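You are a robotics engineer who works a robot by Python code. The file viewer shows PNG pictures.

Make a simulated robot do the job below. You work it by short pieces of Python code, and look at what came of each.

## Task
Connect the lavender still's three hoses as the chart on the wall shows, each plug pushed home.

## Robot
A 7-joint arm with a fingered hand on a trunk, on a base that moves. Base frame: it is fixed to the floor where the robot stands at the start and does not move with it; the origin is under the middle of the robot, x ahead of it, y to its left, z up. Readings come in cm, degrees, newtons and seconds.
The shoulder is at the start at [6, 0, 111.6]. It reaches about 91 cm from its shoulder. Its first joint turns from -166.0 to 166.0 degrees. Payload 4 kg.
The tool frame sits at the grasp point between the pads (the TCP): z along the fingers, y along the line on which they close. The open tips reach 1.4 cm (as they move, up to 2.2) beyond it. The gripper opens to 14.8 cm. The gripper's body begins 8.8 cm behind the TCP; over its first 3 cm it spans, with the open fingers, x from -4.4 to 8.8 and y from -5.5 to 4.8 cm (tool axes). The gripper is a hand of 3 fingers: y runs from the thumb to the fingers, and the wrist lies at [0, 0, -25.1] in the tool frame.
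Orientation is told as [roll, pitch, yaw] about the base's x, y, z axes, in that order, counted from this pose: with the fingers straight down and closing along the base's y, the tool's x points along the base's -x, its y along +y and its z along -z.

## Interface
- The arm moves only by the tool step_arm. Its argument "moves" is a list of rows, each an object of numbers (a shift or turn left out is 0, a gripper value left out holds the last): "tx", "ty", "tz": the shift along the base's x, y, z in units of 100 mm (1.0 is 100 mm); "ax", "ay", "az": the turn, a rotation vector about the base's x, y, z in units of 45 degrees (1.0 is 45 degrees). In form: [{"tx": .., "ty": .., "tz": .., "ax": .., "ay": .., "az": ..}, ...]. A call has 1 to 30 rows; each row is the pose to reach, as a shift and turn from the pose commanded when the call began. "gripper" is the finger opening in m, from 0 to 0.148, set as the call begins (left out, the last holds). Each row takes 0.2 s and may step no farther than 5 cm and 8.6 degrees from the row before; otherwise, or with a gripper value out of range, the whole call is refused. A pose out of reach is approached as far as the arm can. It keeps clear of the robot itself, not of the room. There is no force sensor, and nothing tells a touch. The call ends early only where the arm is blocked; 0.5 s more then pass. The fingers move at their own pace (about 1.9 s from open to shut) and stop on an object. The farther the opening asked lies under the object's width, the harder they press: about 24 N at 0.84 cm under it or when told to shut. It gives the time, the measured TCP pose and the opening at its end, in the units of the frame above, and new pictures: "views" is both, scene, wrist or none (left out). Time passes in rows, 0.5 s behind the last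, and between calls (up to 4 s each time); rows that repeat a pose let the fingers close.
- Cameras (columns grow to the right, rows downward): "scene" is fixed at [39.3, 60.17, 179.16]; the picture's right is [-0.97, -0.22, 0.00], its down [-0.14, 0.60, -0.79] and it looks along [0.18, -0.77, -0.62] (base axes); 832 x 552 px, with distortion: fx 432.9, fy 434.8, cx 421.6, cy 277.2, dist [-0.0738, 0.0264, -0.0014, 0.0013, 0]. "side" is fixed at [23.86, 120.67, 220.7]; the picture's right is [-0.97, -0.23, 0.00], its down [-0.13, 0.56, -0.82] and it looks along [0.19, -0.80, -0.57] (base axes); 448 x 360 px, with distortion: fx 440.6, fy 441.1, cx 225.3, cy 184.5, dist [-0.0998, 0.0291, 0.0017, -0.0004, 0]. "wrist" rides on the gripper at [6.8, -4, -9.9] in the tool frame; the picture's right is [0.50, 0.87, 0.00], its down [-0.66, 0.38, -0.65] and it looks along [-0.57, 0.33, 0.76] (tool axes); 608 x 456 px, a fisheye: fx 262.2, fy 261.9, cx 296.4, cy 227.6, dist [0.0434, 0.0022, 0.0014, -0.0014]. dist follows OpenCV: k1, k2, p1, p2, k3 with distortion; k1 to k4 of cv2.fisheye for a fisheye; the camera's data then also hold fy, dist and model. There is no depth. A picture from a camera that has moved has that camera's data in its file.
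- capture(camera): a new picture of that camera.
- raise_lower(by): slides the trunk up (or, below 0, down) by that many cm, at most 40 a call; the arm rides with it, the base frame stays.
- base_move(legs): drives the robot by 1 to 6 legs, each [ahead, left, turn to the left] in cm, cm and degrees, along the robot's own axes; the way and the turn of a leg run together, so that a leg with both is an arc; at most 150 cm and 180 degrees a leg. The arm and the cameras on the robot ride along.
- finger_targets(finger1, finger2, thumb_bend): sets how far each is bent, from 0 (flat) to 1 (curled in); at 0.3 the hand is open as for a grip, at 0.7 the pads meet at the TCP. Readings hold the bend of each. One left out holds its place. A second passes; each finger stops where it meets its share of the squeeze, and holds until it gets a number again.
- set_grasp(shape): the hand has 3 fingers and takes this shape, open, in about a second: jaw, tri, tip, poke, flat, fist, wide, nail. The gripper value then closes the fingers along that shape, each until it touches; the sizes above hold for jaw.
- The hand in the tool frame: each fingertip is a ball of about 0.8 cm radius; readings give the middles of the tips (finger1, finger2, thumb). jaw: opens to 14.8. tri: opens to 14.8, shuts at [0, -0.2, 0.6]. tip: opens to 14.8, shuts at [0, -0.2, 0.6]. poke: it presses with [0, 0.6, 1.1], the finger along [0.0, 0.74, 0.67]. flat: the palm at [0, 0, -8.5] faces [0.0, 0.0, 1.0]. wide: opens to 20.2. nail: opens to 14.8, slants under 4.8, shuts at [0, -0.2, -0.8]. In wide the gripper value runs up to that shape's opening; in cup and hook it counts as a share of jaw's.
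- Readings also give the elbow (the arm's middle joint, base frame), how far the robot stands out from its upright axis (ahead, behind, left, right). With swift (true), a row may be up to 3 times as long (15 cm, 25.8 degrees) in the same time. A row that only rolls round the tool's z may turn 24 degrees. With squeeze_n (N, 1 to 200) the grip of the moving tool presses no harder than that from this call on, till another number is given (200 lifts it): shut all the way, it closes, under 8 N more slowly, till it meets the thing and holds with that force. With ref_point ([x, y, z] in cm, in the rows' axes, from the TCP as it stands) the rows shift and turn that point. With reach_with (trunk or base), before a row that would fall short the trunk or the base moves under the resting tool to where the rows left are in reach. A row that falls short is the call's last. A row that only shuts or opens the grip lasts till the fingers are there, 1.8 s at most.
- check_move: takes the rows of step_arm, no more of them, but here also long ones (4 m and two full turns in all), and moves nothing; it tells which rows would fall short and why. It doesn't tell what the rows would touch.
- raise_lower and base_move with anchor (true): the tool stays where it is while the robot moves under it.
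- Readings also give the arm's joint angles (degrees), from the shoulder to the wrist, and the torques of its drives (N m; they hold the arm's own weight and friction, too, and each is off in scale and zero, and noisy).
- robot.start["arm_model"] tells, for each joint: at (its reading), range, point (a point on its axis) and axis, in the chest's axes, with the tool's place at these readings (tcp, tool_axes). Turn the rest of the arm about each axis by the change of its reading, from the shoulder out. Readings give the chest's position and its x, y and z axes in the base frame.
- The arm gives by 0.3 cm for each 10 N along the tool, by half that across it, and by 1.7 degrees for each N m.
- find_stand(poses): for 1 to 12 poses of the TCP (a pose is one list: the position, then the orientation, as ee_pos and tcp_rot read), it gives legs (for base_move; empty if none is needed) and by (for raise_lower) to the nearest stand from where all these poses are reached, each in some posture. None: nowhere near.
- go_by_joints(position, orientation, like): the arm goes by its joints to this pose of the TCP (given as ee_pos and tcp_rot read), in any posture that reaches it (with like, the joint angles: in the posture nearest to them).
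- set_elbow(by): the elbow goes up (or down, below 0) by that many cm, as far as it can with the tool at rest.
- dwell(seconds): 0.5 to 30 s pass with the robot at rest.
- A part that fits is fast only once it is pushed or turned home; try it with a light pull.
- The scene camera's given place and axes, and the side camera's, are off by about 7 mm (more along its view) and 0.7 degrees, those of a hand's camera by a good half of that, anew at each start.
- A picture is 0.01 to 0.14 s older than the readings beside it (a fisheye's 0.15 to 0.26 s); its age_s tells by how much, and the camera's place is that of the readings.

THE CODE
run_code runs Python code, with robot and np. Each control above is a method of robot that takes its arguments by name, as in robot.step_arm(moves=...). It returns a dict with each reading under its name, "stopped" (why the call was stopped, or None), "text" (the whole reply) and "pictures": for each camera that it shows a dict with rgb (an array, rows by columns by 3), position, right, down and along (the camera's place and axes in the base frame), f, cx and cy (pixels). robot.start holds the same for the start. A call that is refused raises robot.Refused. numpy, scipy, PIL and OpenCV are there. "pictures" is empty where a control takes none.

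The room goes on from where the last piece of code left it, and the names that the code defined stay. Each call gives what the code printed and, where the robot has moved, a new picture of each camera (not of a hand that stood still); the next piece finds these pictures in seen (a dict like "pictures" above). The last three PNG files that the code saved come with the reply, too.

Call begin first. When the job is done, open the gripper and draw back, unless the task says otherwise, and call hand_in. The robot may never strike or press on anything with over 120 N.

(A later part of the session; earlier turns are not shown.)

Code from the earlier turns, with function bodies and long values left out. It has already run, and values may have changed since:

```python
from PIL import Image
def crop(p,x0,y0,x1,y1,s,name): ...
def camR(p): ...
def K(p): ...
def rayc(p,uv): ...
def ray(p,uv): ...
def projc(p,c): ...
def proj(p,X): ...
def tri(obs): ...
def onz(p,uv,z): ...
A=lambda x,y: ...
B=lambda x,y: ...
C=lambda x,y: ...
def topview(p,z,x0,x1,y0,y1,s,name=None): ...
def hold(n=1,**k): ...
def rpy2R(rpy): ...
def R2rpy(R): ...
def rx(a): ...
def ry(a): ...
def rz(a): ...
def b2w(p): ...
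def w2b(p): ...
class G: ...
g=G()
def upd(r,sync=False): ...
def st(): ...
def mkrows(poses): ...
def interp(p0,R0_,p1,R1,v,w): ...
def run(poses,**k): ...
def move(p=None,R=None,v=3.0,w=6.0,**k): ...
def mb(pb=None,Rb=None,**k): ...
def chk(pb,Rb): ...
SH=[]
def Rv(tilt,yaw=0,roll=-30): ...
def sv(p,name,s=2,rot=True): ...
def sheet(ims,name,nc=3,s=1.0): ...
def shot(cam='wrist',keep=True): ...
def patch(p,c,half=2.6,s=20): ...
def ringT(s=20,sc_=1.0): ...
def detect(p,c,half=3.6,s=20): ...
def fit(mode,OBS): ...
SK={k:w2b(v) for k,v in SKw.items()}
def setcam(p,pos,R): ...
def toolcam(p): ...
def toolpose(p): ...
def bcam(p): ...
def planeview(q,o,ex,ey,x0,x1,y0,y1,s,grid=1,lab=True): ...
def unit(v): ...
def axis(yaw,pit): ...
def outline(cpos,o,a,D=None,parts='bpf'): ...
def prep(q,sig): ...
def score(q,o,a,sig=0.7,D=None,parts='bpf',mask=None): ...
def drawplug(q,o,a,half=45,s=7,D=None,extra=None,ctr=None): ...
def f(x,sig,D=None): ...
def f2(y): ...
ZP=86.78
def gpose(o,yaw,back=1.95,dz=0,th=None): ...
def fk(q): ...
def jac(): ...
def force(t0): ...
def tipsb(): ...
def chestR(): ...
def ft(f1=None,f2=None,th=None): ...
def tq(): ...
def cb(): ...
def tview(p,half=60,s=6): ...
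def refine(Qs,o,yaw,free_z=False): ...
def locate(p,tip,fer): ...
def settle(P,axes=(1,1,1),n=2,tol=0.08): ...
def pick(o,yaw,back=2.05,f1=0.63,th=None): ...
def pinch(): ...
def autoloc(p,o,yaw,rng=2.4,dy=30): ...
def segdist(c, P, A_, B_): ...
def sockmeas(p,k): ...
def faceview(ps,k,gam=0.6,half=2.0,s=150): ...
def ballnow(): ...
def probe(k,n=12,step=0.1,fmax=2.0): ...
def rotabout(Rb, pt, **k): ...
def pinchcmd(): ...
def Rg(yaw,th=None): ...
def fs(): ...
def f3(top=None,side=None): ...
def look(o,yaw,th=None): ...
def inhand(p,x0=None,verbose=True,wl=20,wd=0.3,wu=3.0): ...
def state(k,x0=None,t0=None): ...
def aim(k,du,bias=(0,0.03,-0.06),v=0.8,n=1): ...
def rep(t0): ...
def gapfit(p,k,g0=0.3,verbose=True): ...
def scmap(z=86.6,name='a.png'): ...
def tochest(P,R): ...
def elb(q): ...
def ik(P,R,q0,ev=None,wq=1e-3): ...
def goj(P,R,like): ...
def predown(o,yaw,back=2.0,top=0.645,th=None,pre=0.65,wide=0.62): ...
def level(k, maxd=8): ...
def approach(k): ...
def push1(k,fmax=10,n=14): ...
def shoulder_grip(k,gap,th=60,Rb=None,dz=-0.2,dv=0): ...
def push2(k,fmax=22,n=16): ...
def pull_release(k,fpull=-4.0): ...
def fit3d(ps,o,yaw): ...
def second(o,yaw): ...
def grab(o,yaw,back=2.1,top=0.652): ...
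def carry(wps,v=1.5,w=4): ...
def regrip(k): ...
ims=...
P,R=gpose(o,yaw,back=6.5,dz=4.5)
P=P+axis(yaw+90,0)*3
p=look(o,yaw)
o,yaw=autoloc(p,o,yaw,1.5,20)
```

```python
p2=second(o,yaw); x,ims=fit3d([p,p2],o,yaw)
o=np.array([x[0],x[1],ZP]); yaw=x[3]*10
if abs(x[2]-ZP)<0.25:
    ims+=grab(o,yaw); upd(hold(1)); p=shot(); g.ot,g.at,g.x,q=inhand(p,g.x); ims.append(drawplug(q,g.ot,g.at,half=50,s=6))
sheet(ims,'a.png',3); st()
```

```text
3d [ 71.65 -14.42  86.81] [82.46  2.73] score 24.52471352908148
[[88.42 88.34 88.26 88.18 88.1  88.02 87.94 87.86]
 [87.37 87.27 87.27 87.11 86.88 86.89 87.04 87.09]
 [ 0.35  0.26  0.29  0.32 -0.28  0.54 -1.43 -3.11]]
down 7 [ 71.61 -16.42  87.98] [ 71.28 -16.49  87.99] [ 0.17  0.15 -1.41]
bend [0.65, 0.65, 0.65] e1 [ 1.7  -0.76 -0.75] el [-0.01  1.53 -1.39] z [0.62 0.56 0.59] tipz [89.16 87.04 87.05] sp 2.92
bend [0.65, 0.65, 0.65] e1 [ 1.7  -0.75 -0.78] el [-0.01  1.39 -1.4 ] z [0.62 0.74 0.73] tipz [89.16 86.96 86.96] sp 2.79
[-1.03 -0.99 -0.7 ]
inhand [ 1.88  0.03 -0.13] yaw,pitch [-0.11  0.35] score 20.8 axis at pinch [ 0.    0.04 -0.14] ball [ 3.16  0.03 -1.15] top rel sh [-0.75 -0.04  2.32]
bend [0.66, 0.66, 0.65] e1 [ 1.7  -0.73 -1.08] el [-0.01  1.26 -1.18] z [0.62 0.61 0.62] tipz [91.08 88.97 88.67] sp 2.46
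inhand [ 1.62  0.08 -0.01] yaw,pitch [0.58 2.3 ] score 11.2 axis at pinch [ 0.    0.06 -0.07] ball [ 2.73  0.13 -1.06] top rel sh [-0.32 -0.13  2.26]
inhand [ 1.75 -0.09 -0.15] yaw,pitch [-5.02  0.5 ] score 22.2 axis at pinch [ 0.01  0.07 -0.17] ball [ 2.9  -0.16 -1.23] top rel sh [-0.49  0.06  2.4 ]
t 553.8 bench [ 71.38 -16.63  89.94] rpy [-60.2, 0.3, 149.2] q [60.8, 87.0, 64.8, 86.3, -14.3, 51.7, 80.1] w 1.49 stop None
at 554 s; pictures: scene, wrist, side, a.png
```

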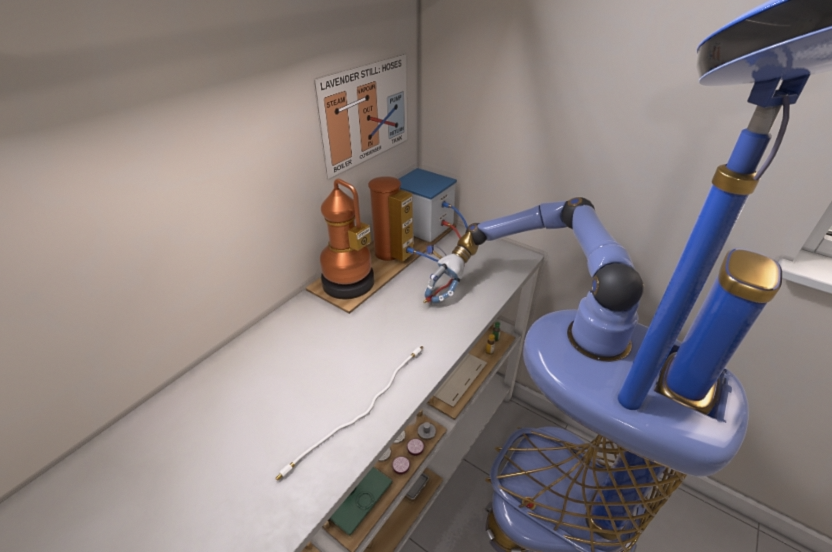

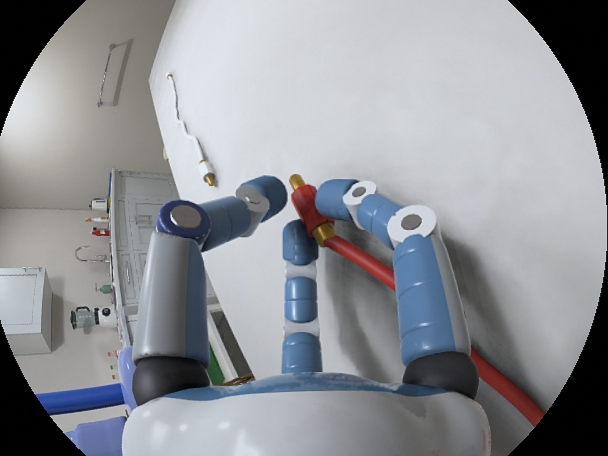

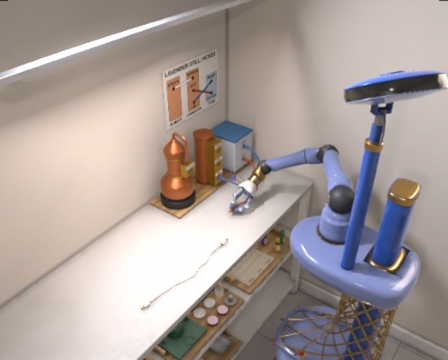

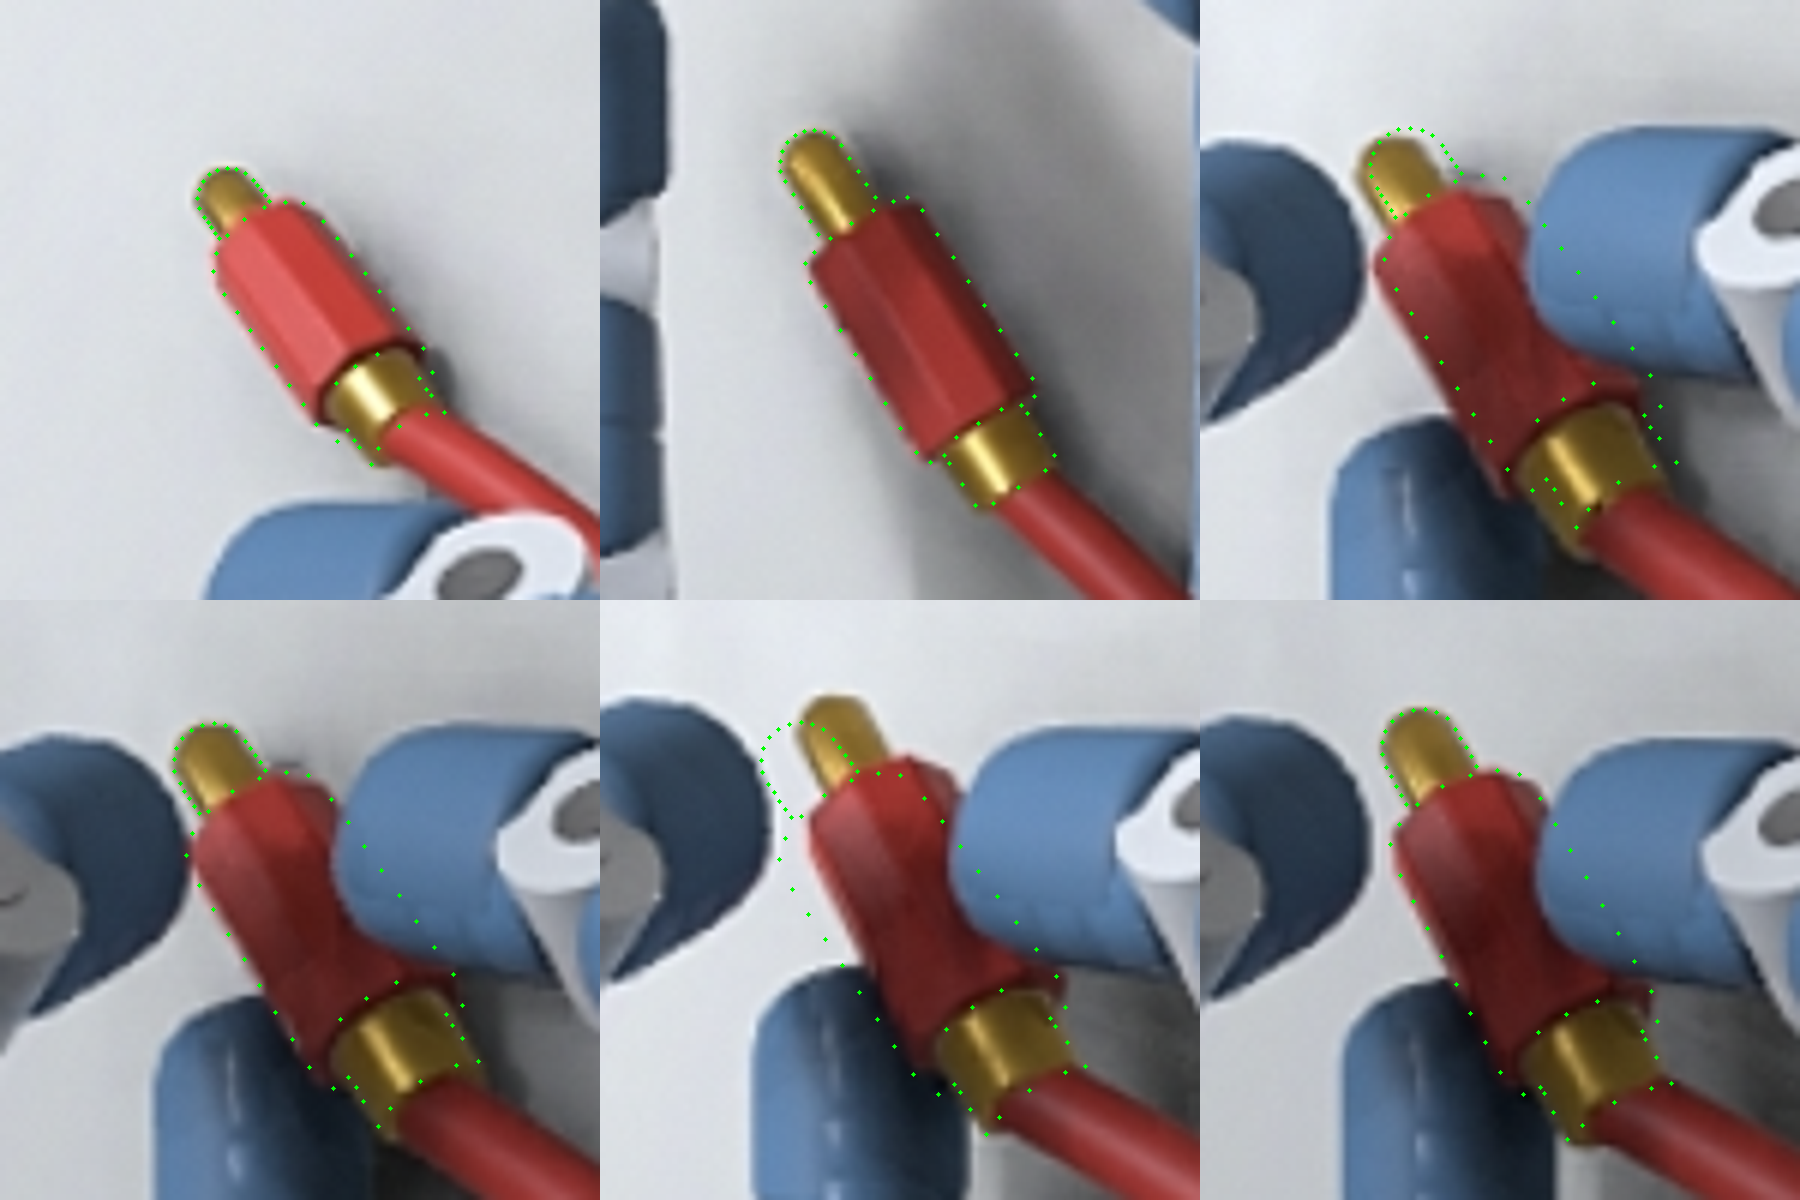

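```python
wps=[([70,-22,94],Rg(55)),([74,-26,99],Rg(25)),([82,-29,101.8],Rg(0))]
sheet(carry(wps),'a.png',3)
```

```text
t 555.9 bench [ 69.81 -22.27  93.94] rpy [-60.0, 0.3, 122.2] q [78.4, 77.4, 64.7, 111.0, -8.2, 23.0, 88.6] w 1.5 stop None
  elbow [ 30.69 -50.53 121.43]
bend [0.66, 0.66, 0.65] e1 [ 1.7  -0.71 -1.03] el [-0.01  1.29 -1.23] z [0.62 0.56 0.69] tipz [95.1  93.04 92.71] sp 2.54
inhand [ 1.81 -0.09 -0.18] yaw,pitch [-4.99  0.35] score 25.2 axis at pinch [ 0.01  0.06 -0.19] ball [ 2.94 -0.15 -1.24] top rel sh [-0.53  0.05  2.41]
t 558.2 bench [ 73.61 -26.06  99.  ] rpy [-60.3, 0.6, 92.0] q [79.6, 66.1, 66.5, 124.3, 0.2, -10.9, 104.3] w 1.5 stop None
  elbow [ 29.55 -49.09 128.27]
bend [0.66, 0.66, 0.65] e1 [ 1.7  -0.71 -1.03] el [-0.01  1.29 -1.23] z [0.62 0.56 0.69] tipz [100.17  98.09  97.78] sp 2.54
inhand [ 1.91 -0.06 -0.24] yaw,pitch [-4.39 -1.23] score 26.2 axis at pinch [ 0.    0.09 -0.2 ] ball [ 3.04 -0.11 -1.33] top rel sh [-0.63  0.02  2.47]
t 560.3 bench [ 81.89 -29.22 101.53] rpy [-60.1, 0.4, 67.1] q [62.2, 57.6, 61.8, 116.8, 21.5, -33.2, 111.8] w 1.5 stop None
  elbow [ 37.13 -43.1  132.15]
bend [0.66, 0.66, 0.65] e1 [ 1.7  -0.71 -1.03] el [-0.01  1.29 -1.23] z [0.62 0.56 0.69] tipz [102.69 100.63 100.3 ] sp 2.54
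inhand [ 1.84 -0.1  -0.19] yaw,pitch [-4.4  -1.03] score 13.0 axis at pinch [ 0.    0.04 -0.15] ball [ 2.98 -0.15 -1.27] top rel sh [-0.56  0.06  2.41]
at 560 s; pictures: scene, wrist, side, a.png
```

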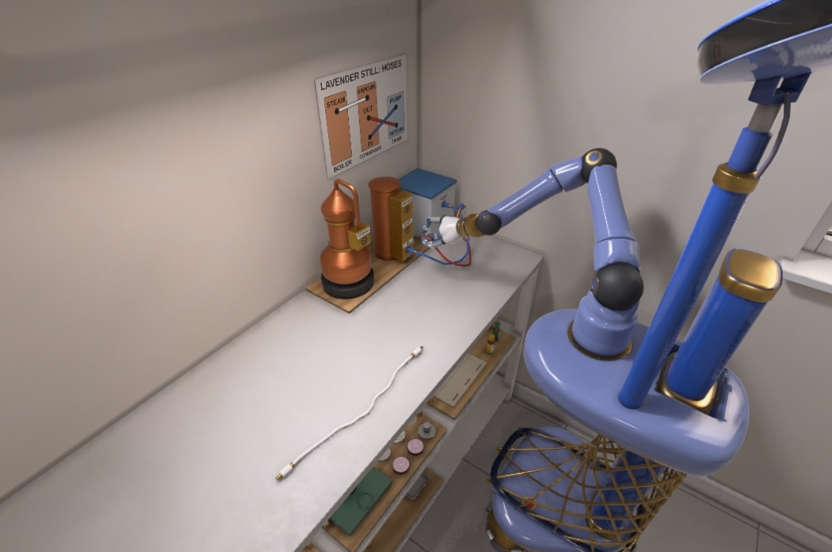

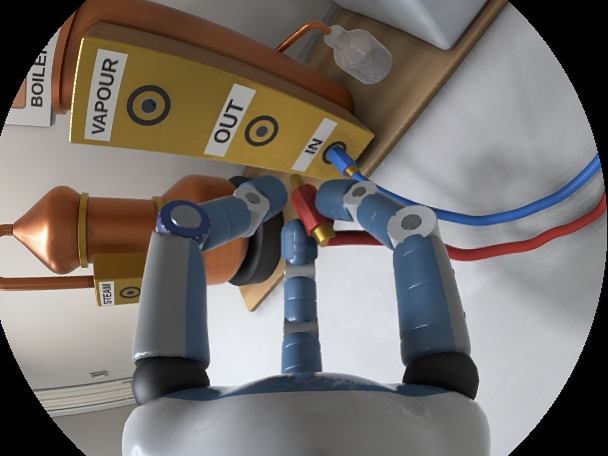

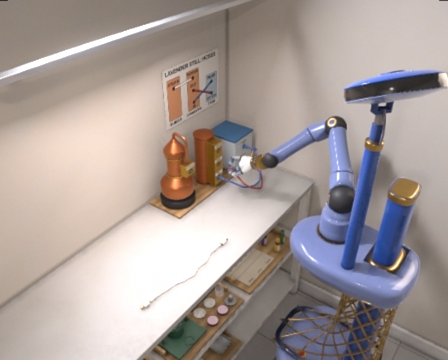

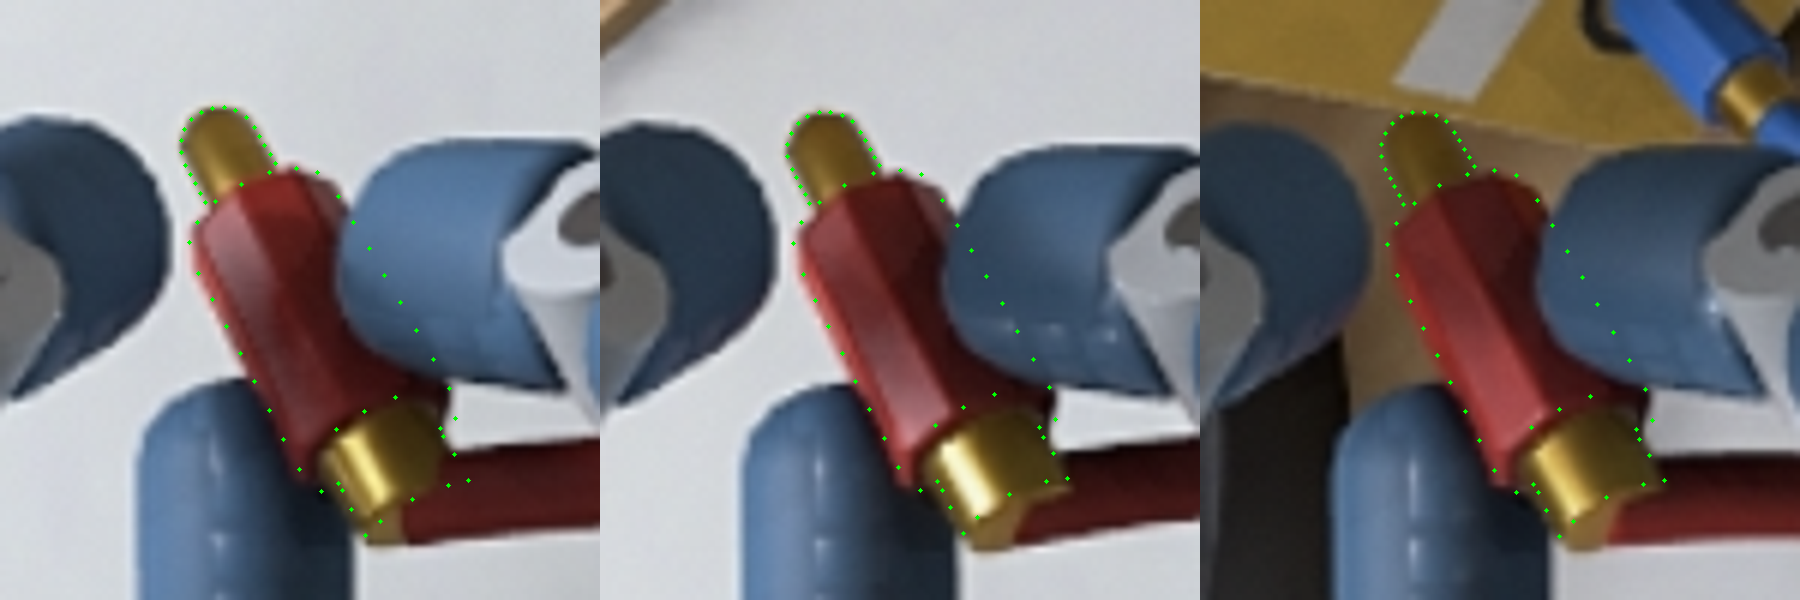

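```python
import inspect
st()
```

```text
t 560.3 bench [ 81.89 -29.22 101.53] rpy [-60.1, 0.4, 67.1] q [62.2, 57.6, 61.8, 116.8, 21.5, -33.2, 111.8] w 1.5 stop None
at 560 s; pictures: none, as the robot has not moved
```

```python
ims=approach('out'); sheet(ims,'a.png',3,1); sv(SH[-1],'b.png'); st(); fs()
```

```text
level by [ 0.   -1.04  4.4 ]
ball [-5.36  0.08 -0.08] sh -6.39 yaw 0.3 pit 0.3 pinch [-8.25  0.02  0.08] sp 2.54 topu -7.02 fw 1.86 off [ 0.04 -0.18] fit 13 F 
(np.float32(0.9750069), array([ 90.25, -29.58, 100.71]))
ball [-2.19  0.07 -0.1 ] sh -3.22 yaw -0.5 pit -0.1 pinch [-5.07  0.05  0.03] sp 2.54 topu -3.84 fw 1.84 off [ 0.04 -0.14] fit 14 F 
(np.float32(0.97477764), array([ 90.25, -29.49, 100.57]))
ball [-1.15 -0.03  0.03] sh -2.18 yaw -0.6 pit 0.2 pinch [-4.04 -0.06  0.17] sp 2.54 topu -2.81 fw 1.86 off [ 0.06 -0.15] fit 14 F 
t 563.8 bench [ 86.06 -29.63 101.73] rpy [-61.2, 0.4, 71.0] q [58.7, 60.4, 59.9, 107.0, 20.1, -24.8, 109.1] w 1.5 stop None
bend [0.66, 0.66, 0.65] e1 [ 1.7  -0.71 -1.03] el [-0.01  1.29 -1.23] z [0.62 0.56 0.69] tipz [102.92 100.83 100.5 ] sp 2.54
at 564 s; pictures: scene, wrist, side, a.png, b.png
```

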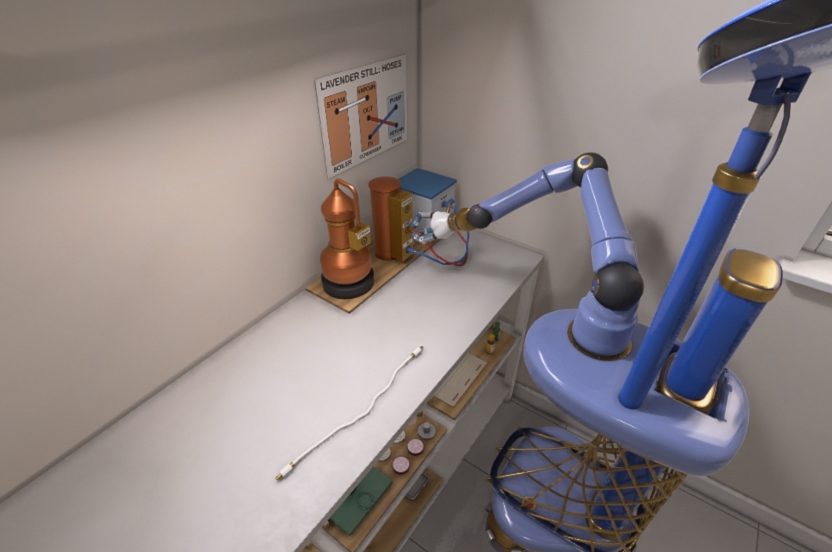

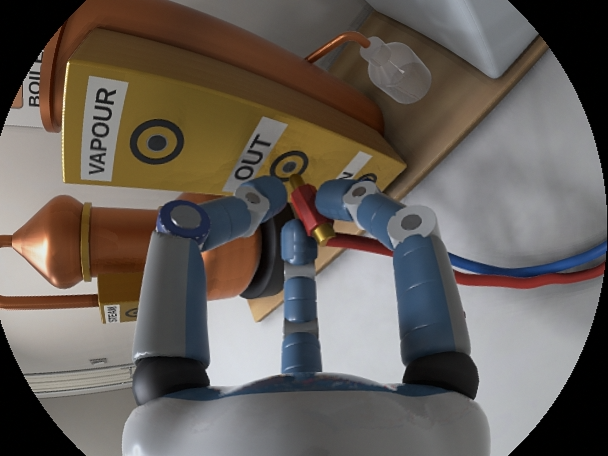

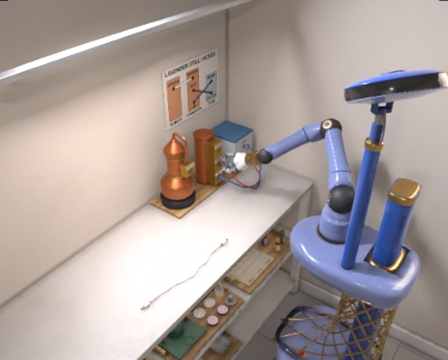

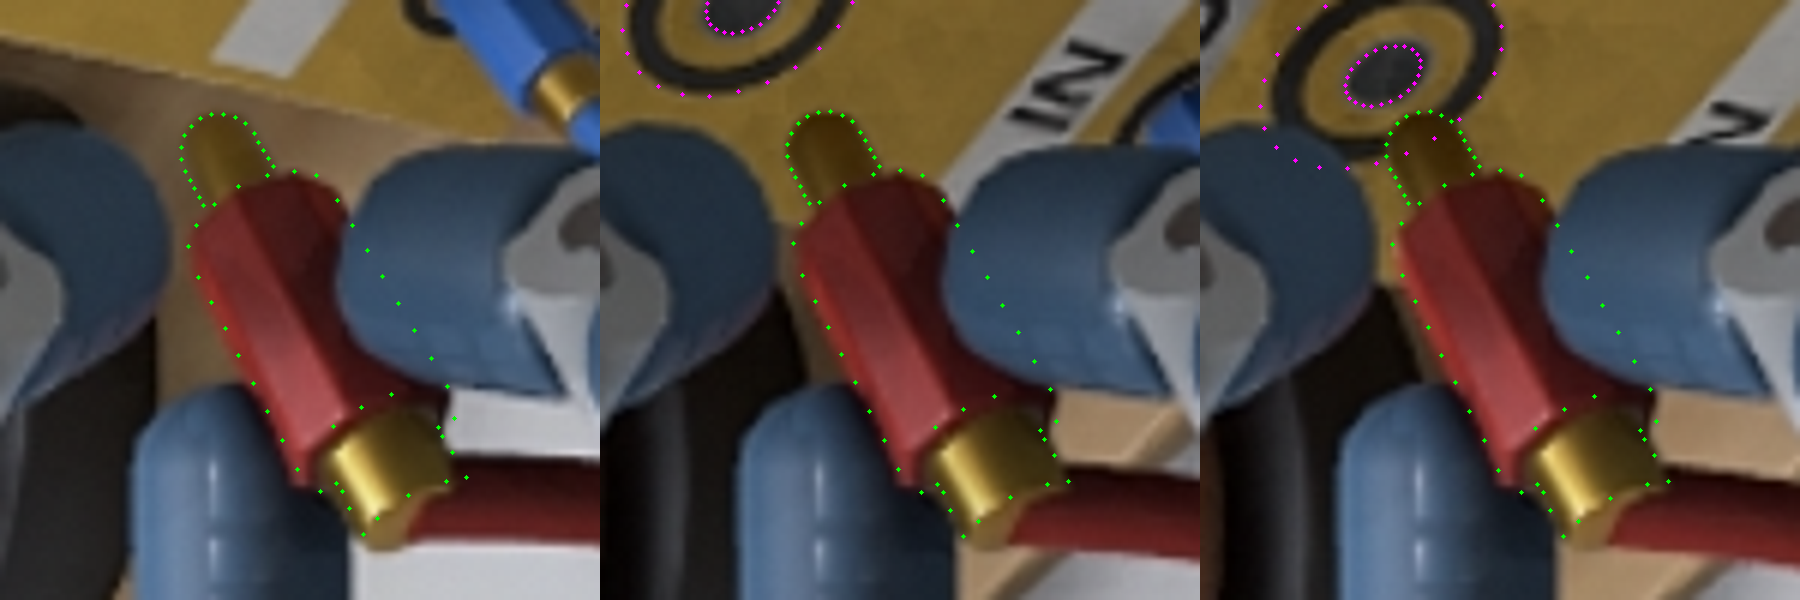

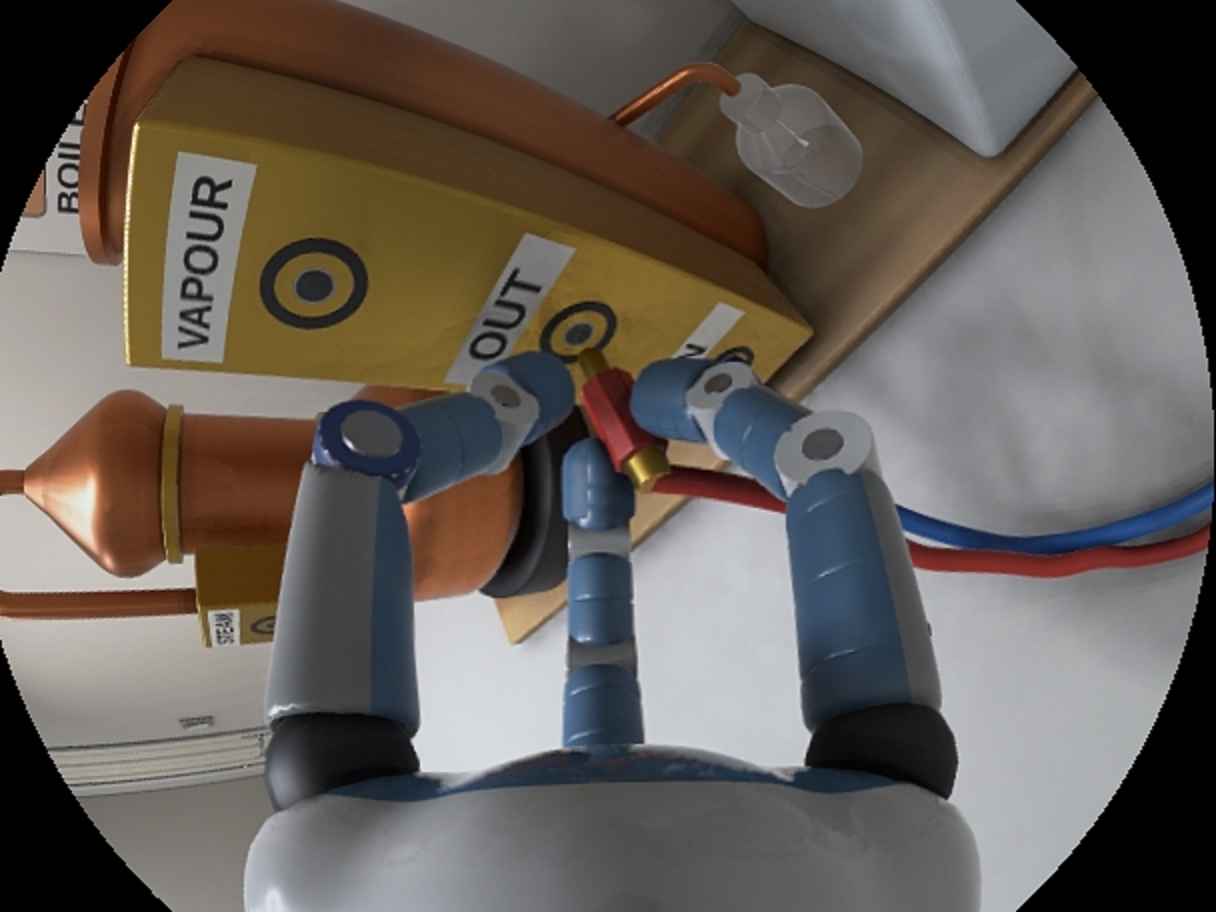

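```python
ims=push1('out',fmax=9); sheet(ims,'a.png',5,0.6); im=gapfit(shot(),'out'); sheet([im],'b.png',1,1); st(); fs()
```

```text
cmd [ 86.83 -29.31 101.81] pinch [-3.5   0.13  0.13] topu -2.27 F [ 1.13 -0.3  -0.56] sp 2.54 e1 [-1.03 -0.71] el [-1.23  1.29] z [0.69 0.56]
cmd [ 87.03 -29.31 101.81] pinch [-3.18  0.12  0.24] topu -1.94 F [-2.23 -0.32  1.24] sp 2.54 e1 [-1.03 -0.71] el [-1.23  1.29] z [0.69 0.56]
cmd [ 87.23 -29.31 101.81] pinch [-3.04  0.06  0.21] topu -1.81 F [-1.1  -0.54  0.89] sp 2.54 e1 [-1.03 -0.71] el [-1.23  1.29] z [0.69 0.56]
cmd [ 87.43 -29.31 101.81] pinch [-3.03  0.04  0.27] topu -1.74 F [ 2.24 -0.31  0.05] sp 2.56 e1 [-1.13 -0.71] el [-1.23  1.29] z [0.61 0.56]
cmd [ 87.63 -29.31 101.81] pinch [-2.78  0.02  0.21] topu -1.49 F [ 3.89 -0.55 -0.26] sp 2.56 e1 [-1.13 -0.71] el [-1.23  1.29] z [0.61 0.56]
cmd [ 87.83 -29.31 101.83] pinch [-2.54  0.25  0.05] topu -1.36 F [ 6.   -1.4   0.12] sp 2.49 e1 [-1.12 -0.62] el [-0.96  1.47] z [0.6  0.84]
cmd [ 88.03 -29.31 101.85] pinch [-2.46  0.23  0.03] topu -1.28 F [ 4.16 -1.66  1.72] sp 2.49 e1 [-1.12 -0.62] el [-0.96  1.47] z [0.6  0.84]
cmd [ 88.23 -29.31 101.87] pinch [-2.19  0.21  0.03] topu -0.99 F [ 3.   -1.48  1.  ] sp 2.48 e1 [-1.1  -0.62] el [-0.94  1.47] z [0.54 0.84]
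cmd [ 88.43 -29.31 101.89] pinch [-2.22  0.25  0.14] topu -1.03 F [ 8.63 -0.84  0.27] sp 2.53 e1 [-1.1 -0.7] el [-0.94  1.53] z [0.54 0.92]
cmd [ 88.63 -29.31 101.91] pinch [-2.1   0.21  0.23] topu -0.84 F [11.76 -0.32  0.28] sp 2.55 e1 [-1.2  -0.78] el [-0.99  1.5 ] z [0.52 0.88]
out gap 0.58 yaw,pit [-2.81  0.11] ring off [-0.03  0.3 ] n 27 score 14.9
t 570.6 bench [ 87.9 -29.6 101.9] rpy [-60.8, 0.1, 71.4] q [55.2, 60.5, 57.8, 101.8, 22.6, -21.7, 108.0] w 1.61 stop None
bend [0.67, 0.64, 0.65] e1 [ 1.7  -0.78 -1.2 ] el [-0.01  1.5  -0.99] z [0.62 0.88 0.52] tipz [103.08 100.79 100.6 ] sp 2.55
at 571 s; pictures: scene, wrist, side, a.png, b.png
```

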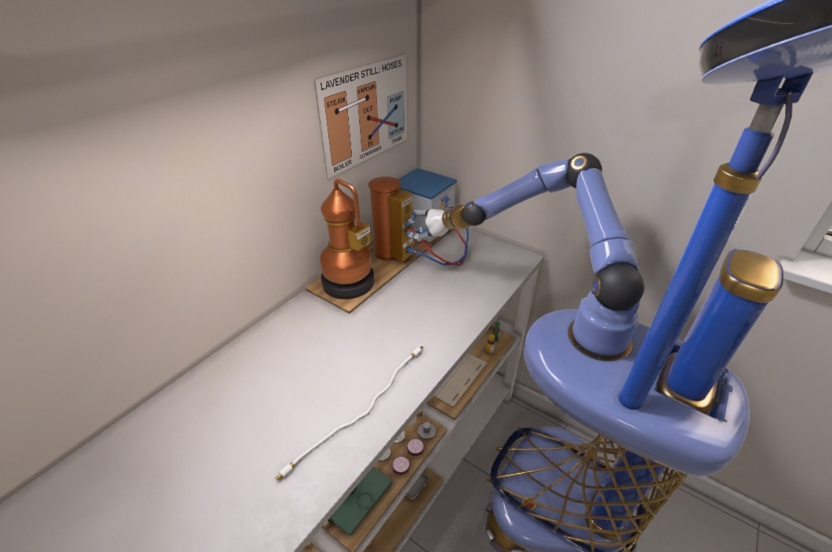

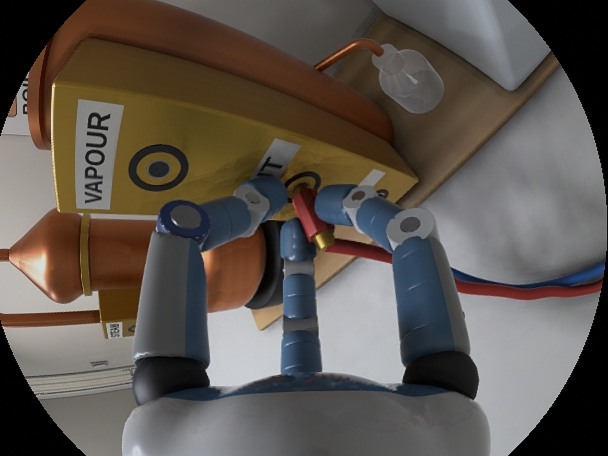

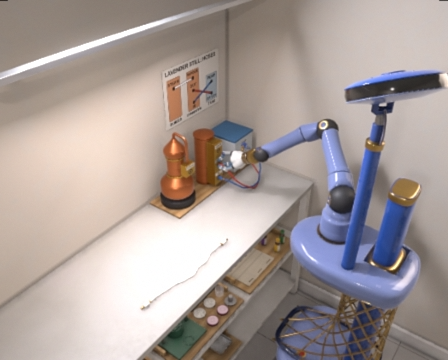

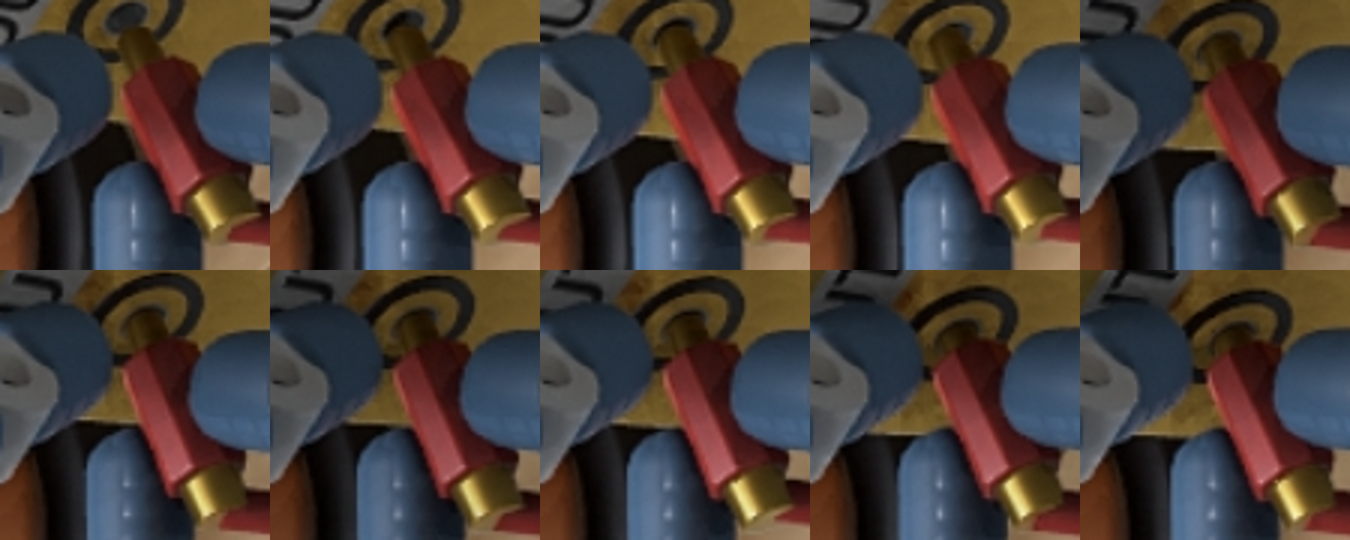

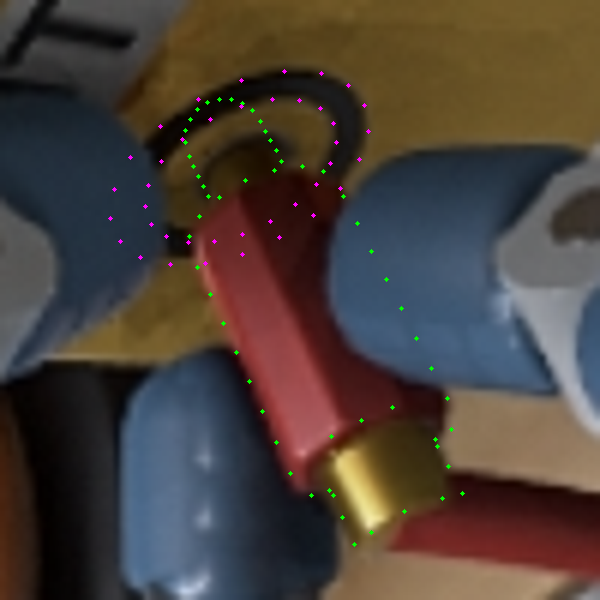

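```python
im=regrip('out'); sheet([im],'a.png',1,1); sv(SH[-1],'b.png'); st(); fs()
```

```text
out gap 0.59 yaw,pit [-1.71 -0.05] ring off [0.1  0.08] n 26 score 15.3
t 573.1 bench [ 88.   -29.67 101.98] rpy [-61.2, 0.4, 71.2] q [55.6, 60.8, 58.3, 102.2, 22.0, -22.3, 108.1] w 2.07 stop None
bend [0.63, 0.62, 0.66] e1 [ 1.72 -0.91 -1.47] el [-0.03  1.83 -1.57] z [0.71 0.89 0.53] tipz [103.15 100.74 100.45] sp 3.46
at 573 s; pictures: scene, wrist, side, a.png, b.png
```

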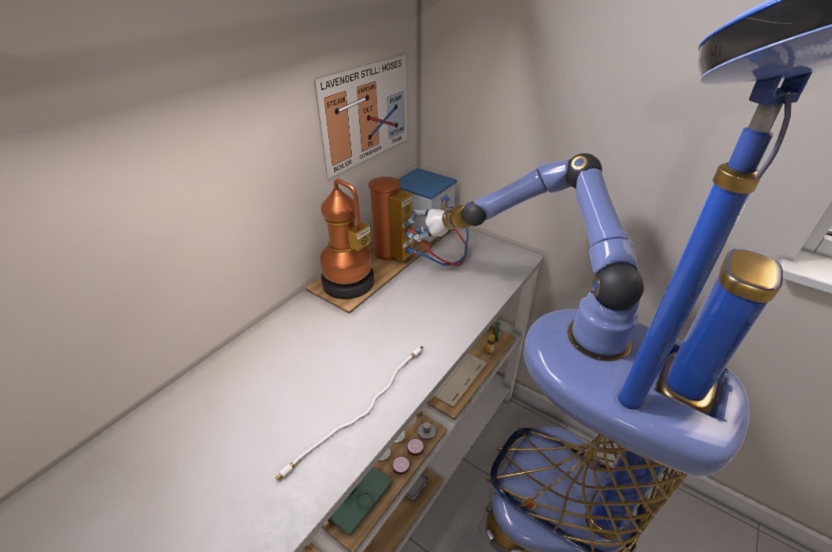

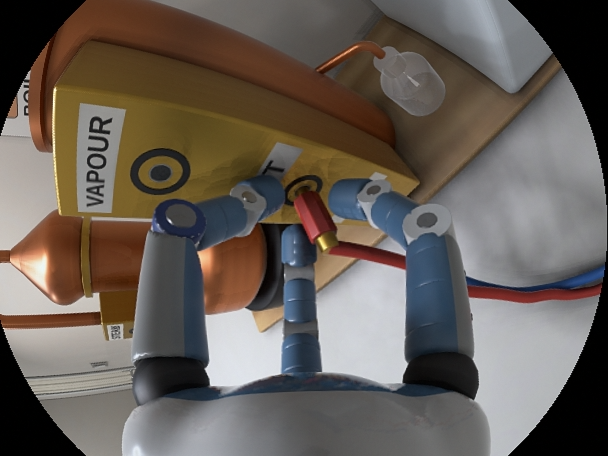

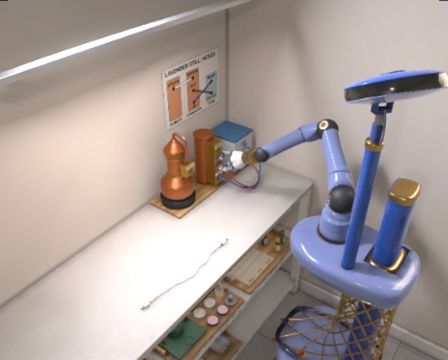

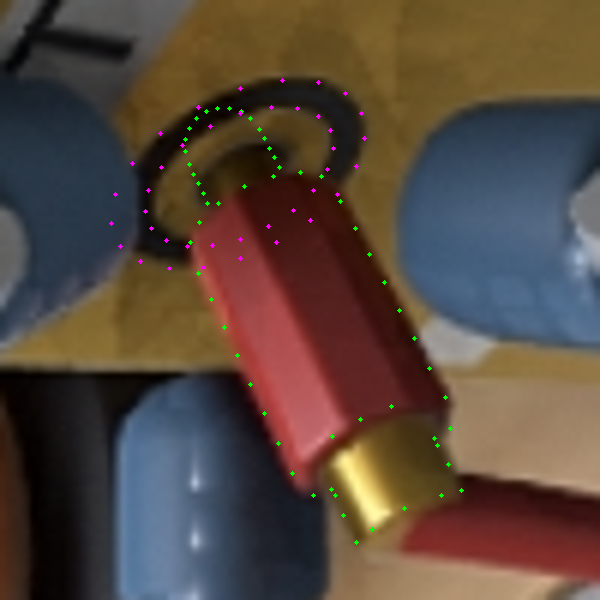

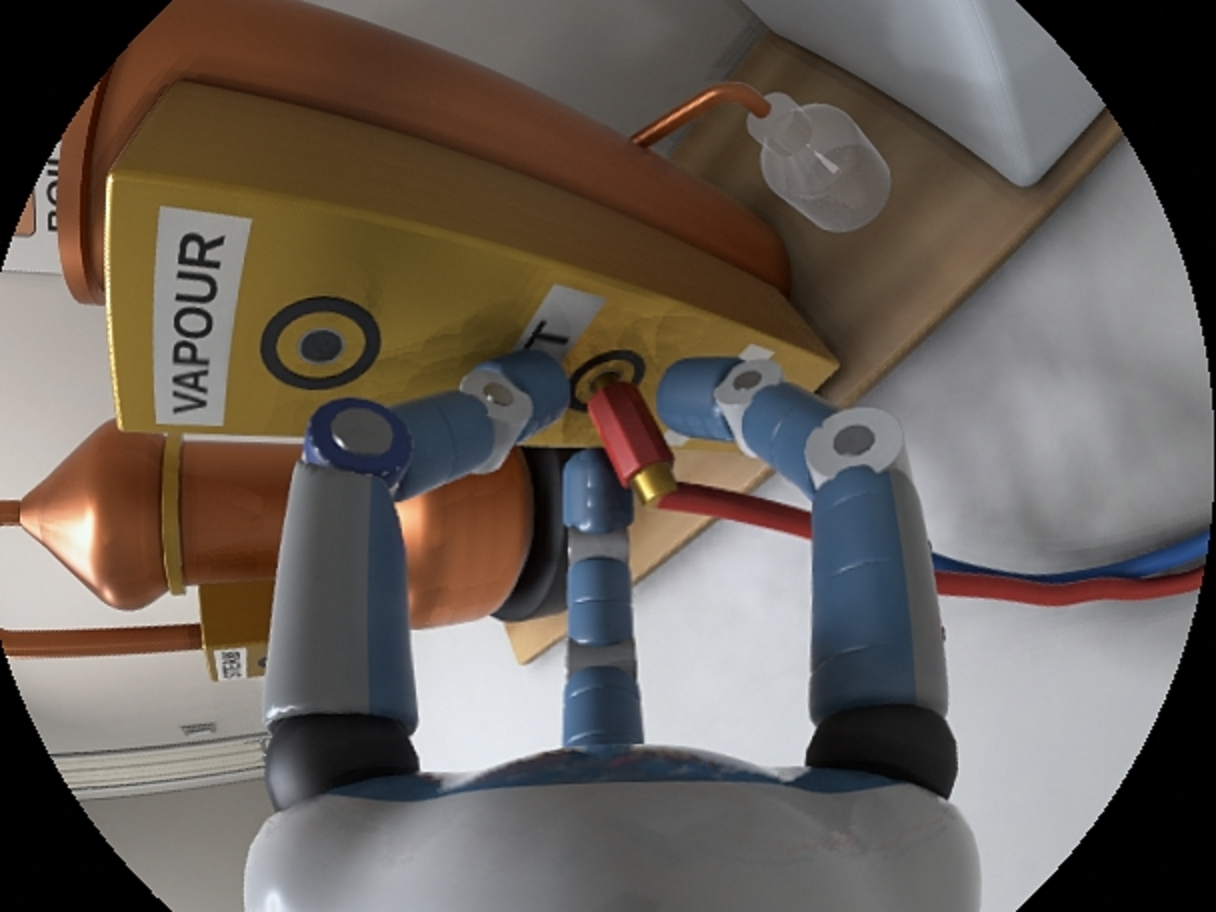

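```python
shoulder_grip('out',g.gap,dz=-0.15); upd(hold(1)); im=gapfit(shot(),'out'); sheet([im],'a.png',1,1); sv(SH[-1],'b.png'); st(); print(tipsb()-SK['out'])
```

```text
bend [0.67, 0.68, 0.64] e1 [ 1.8  -0.43 -0.47] el [-0.04  0.94 -1.11] z [0.64 0.75 0.8 ] tipz [102.49 100.5  100.44] sp 2.05
out gap 0.50 yaw,pit [ 2.23 -1.18] ring off [0.1  0.03] n 33 score 11.8
t 577.0 bench [ 85.92 -29.51 101.32] rpy [-60.0, 0.1, 67.3] q [56.4, 59.3, 58.6, 107.5, 24.1, -28.6, 109.9] w 1.02 stop None
[[-3.96 -1.   -0.02]
 [-3.97  0.99 -0.13]
 [-2.87 -0.05  1.99]]
at 577 s; pictures: scene, wrist, side, a.png, b.png
```

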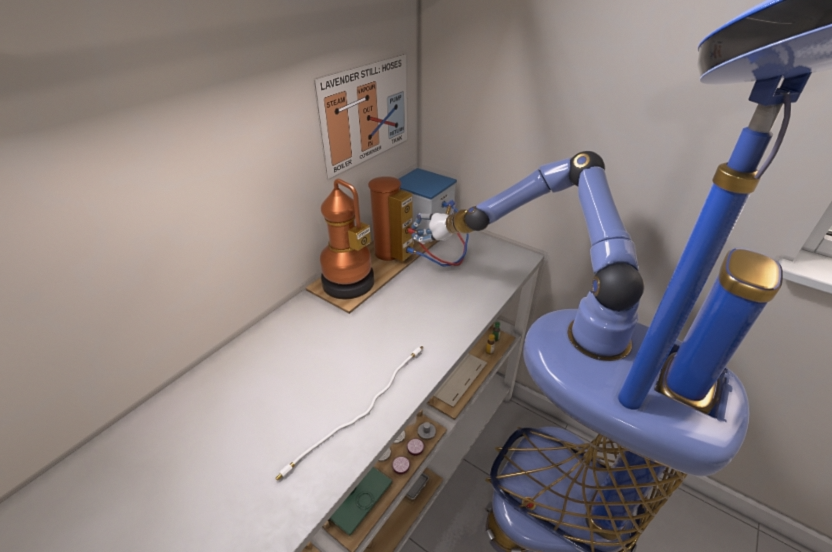

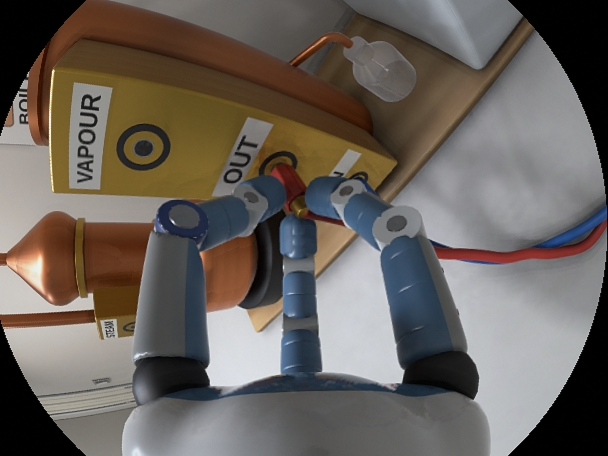

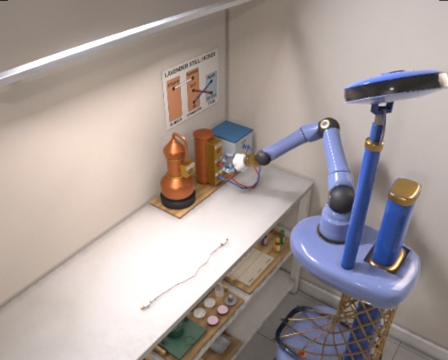

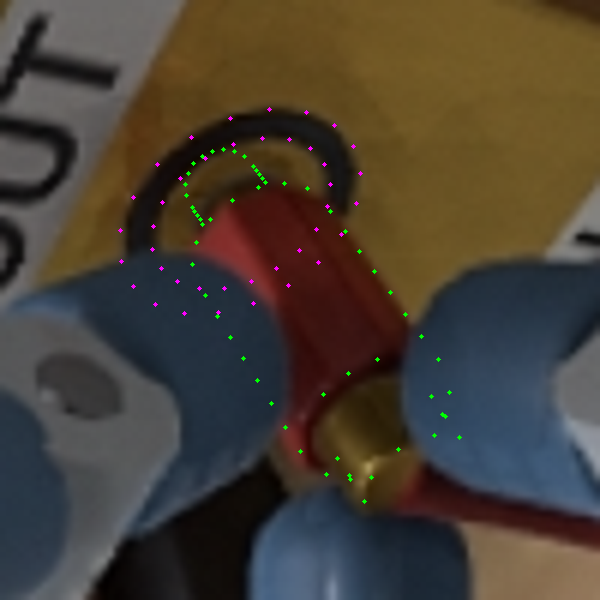

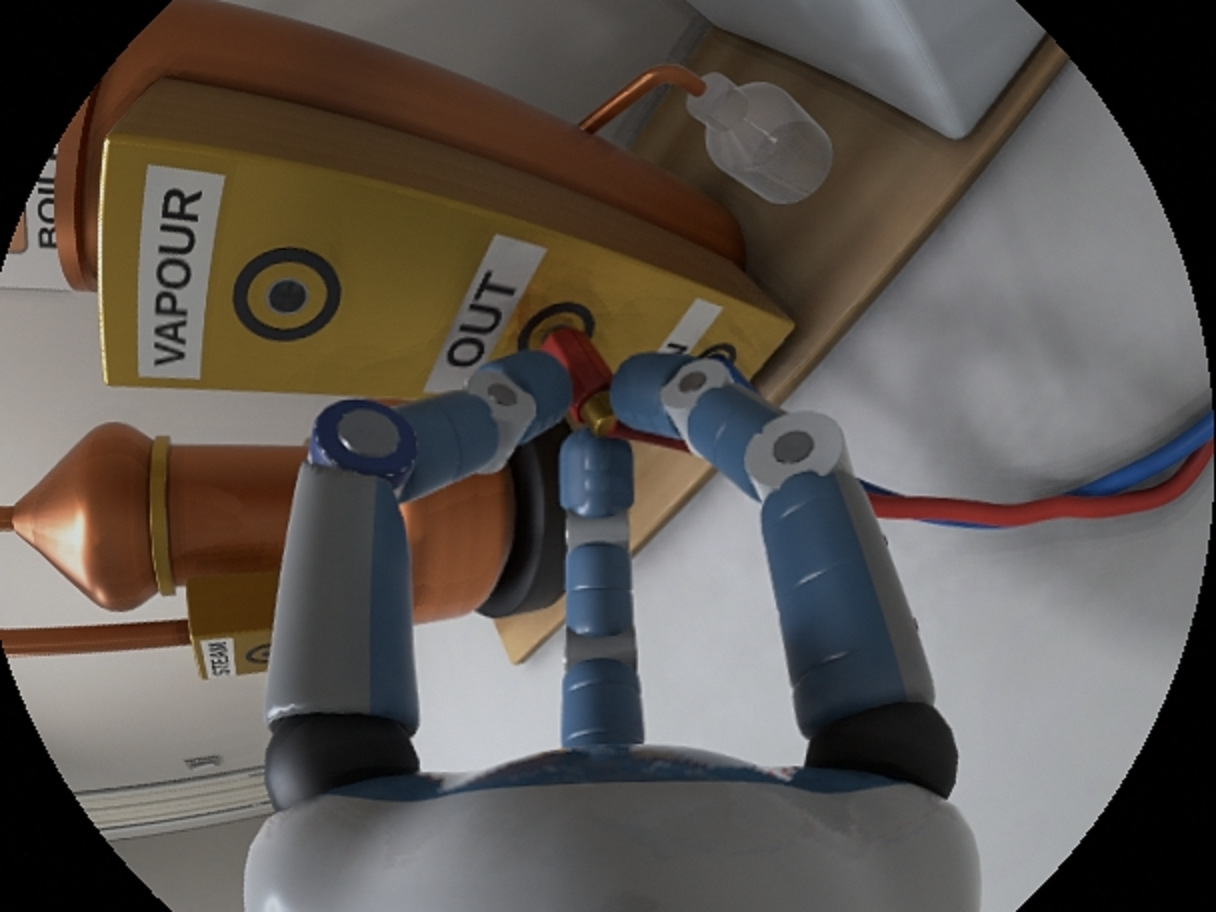

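```python
ims=push2('out',fmax=20); sheet(ims,'a.png',5,0.5); st(); fs()
```

```text
cmd [ 86.51 -29.27 101.32] pinch [-3.72 -0.08 -0.12] topu -2.62 F [4.02 0.63 1.27] sp 1.99 e1 [-0.49 -0.58] el [-0.98  1.01] z [0.7  0.75]
out gap 0.52 yaw,pit [ 3.   -2.05] ring off [-0.02  0.06] n 31 score 12.1
cmd [ 86.71 -29.27 101.32] pinch [-3.78 -0.09 -0.17] topu -2.64 F [8.77 0.5  0.25] sp 2.00 e1 [-0.63 -0.58] el [-0.99  1.01] z [0.66 0.75]
out gap 0.54 yaw,pit [ 1.51 -2.09] ring off [ 0.01 -0.01] n 32 score 13.0
cmd [ 86.91 -29.27 101.32] pinch [-3.7   0.02 -0.13] topu -2.55 F [9.96 0.85 1.01] sp 2.12 e1 [-0.63 -0.55] el [-0.99  1.13] z [0.66 0.72]
out gap 0.46 yaw,pit [ 0.53 -1.35] ring off [ 0.1  -0.07] n 31 score 12.3
cmd [ 87.11 -29.27 101.32] pinch [-3.57 -0.01 -0.08] topu -2.40 F [11.3  -0.14  0.22] sp 2.25 e1 [-0.72 -0.55] el [-1.11  1.13] z [0.67 0.72]
out gap 0.41 yaw,pit [ 1.17 -1.49] ring off [ 0.08 -0.01] n 30 score 12.1
cmd [ 87.31 -29.27 101.32] pinch [-3.52 -0.09 -0.03] topu -2.33 F [13.79 -1.34  2.67] sp 2.19 e1 [-0.55 -0.41] el [-1.2   0.99] z [0.58 0.6 ]
out gap 0.38 yaw,pit [ 0.77 -2.21] ring off [ 0.03 -0.06] n 30 score 11.3
cmd [ 87.51 -29.27 101.32] pinch [-3.14  0.02 -0.2 ] topu -1.97 F [13.45  0.12 -0.11] sp 2.28 e1 [-0.66 -0.75] el [-1.09  1.19] z [0.75 0.75]
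out gap 0.36 yaw,pit [0.6  0.06] ring off [0.02 0.08] n 27 score 13.0
cmd [ 87.71 -29.27 101.32] pinch [-2.95 -0.   -0.15] topu -1.81 F [10.59 -0.41  2.66] sp 2.21 e1 [-0.66 -0.51] el [-1.09  1.11] z [0.75 0.68]
out gap 0.01 yaw,pit [ 0.4  -1.48] ring off [0.01 0.03] n 26 score 12.3
cmd [ 87.91 -29.27 101.32] pinch [-2.91  0.06 -0.26] topu -1.77 F [17.11  0.01  1.7 ] sp 2.13 e1 [-0.71 -0.73] el [-1.01  1.12] z [0.8  0.76]
out gap -0.26 yaw,pit [-0.93  3.78] ring off [0.07 0.09] n 26 score 12.4
cmd [ 88.11 -29.27 101.32] pinch [-2.9   0.17 -0.32] topu -1.63 F [19.82 -1.2   0.4 ] sp 2.16 e1 [-0.79 -0.8 ] el [-1.03  1.13] z [0.65 0.73]
out gap -0.27 yaw,pit [-1.9  4.2] ring off [ 0.16 -0.06] n 26 score 13.1
cmd [ 88.31 -29.27 101.32] pinch [-2.83 -0.12 -0.23] topu -1.62 F [25.25 -1.08  4.15] sp 2.19 e1 [-0.56 -0.55] el [-1.27  0.92] z [0.6  0.65]
out gap -0.23 yaw,pit [0.53 3.93] ring off [-0.03 -0.04] n 26 score 12.5
t 583.0 bench [ 87.1  -29.46 100.99] rpy [-59.6, 0.3, 67.1] q [53.6, 59.3, 56.8, 104.3, 26.5, -27.5, 108.9] w 1.16 stop None
bend [0.67, 0.68, 0.64] e1 [ 1.8  -0.55 -0.56] el [-0.04  0.92 -1.27] z [0.64 0.65 0.6 ] tipz [102.22 100.18 100.21] sp 2.19
at 583 s; pictures: scene, wrist, side, a.png
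```

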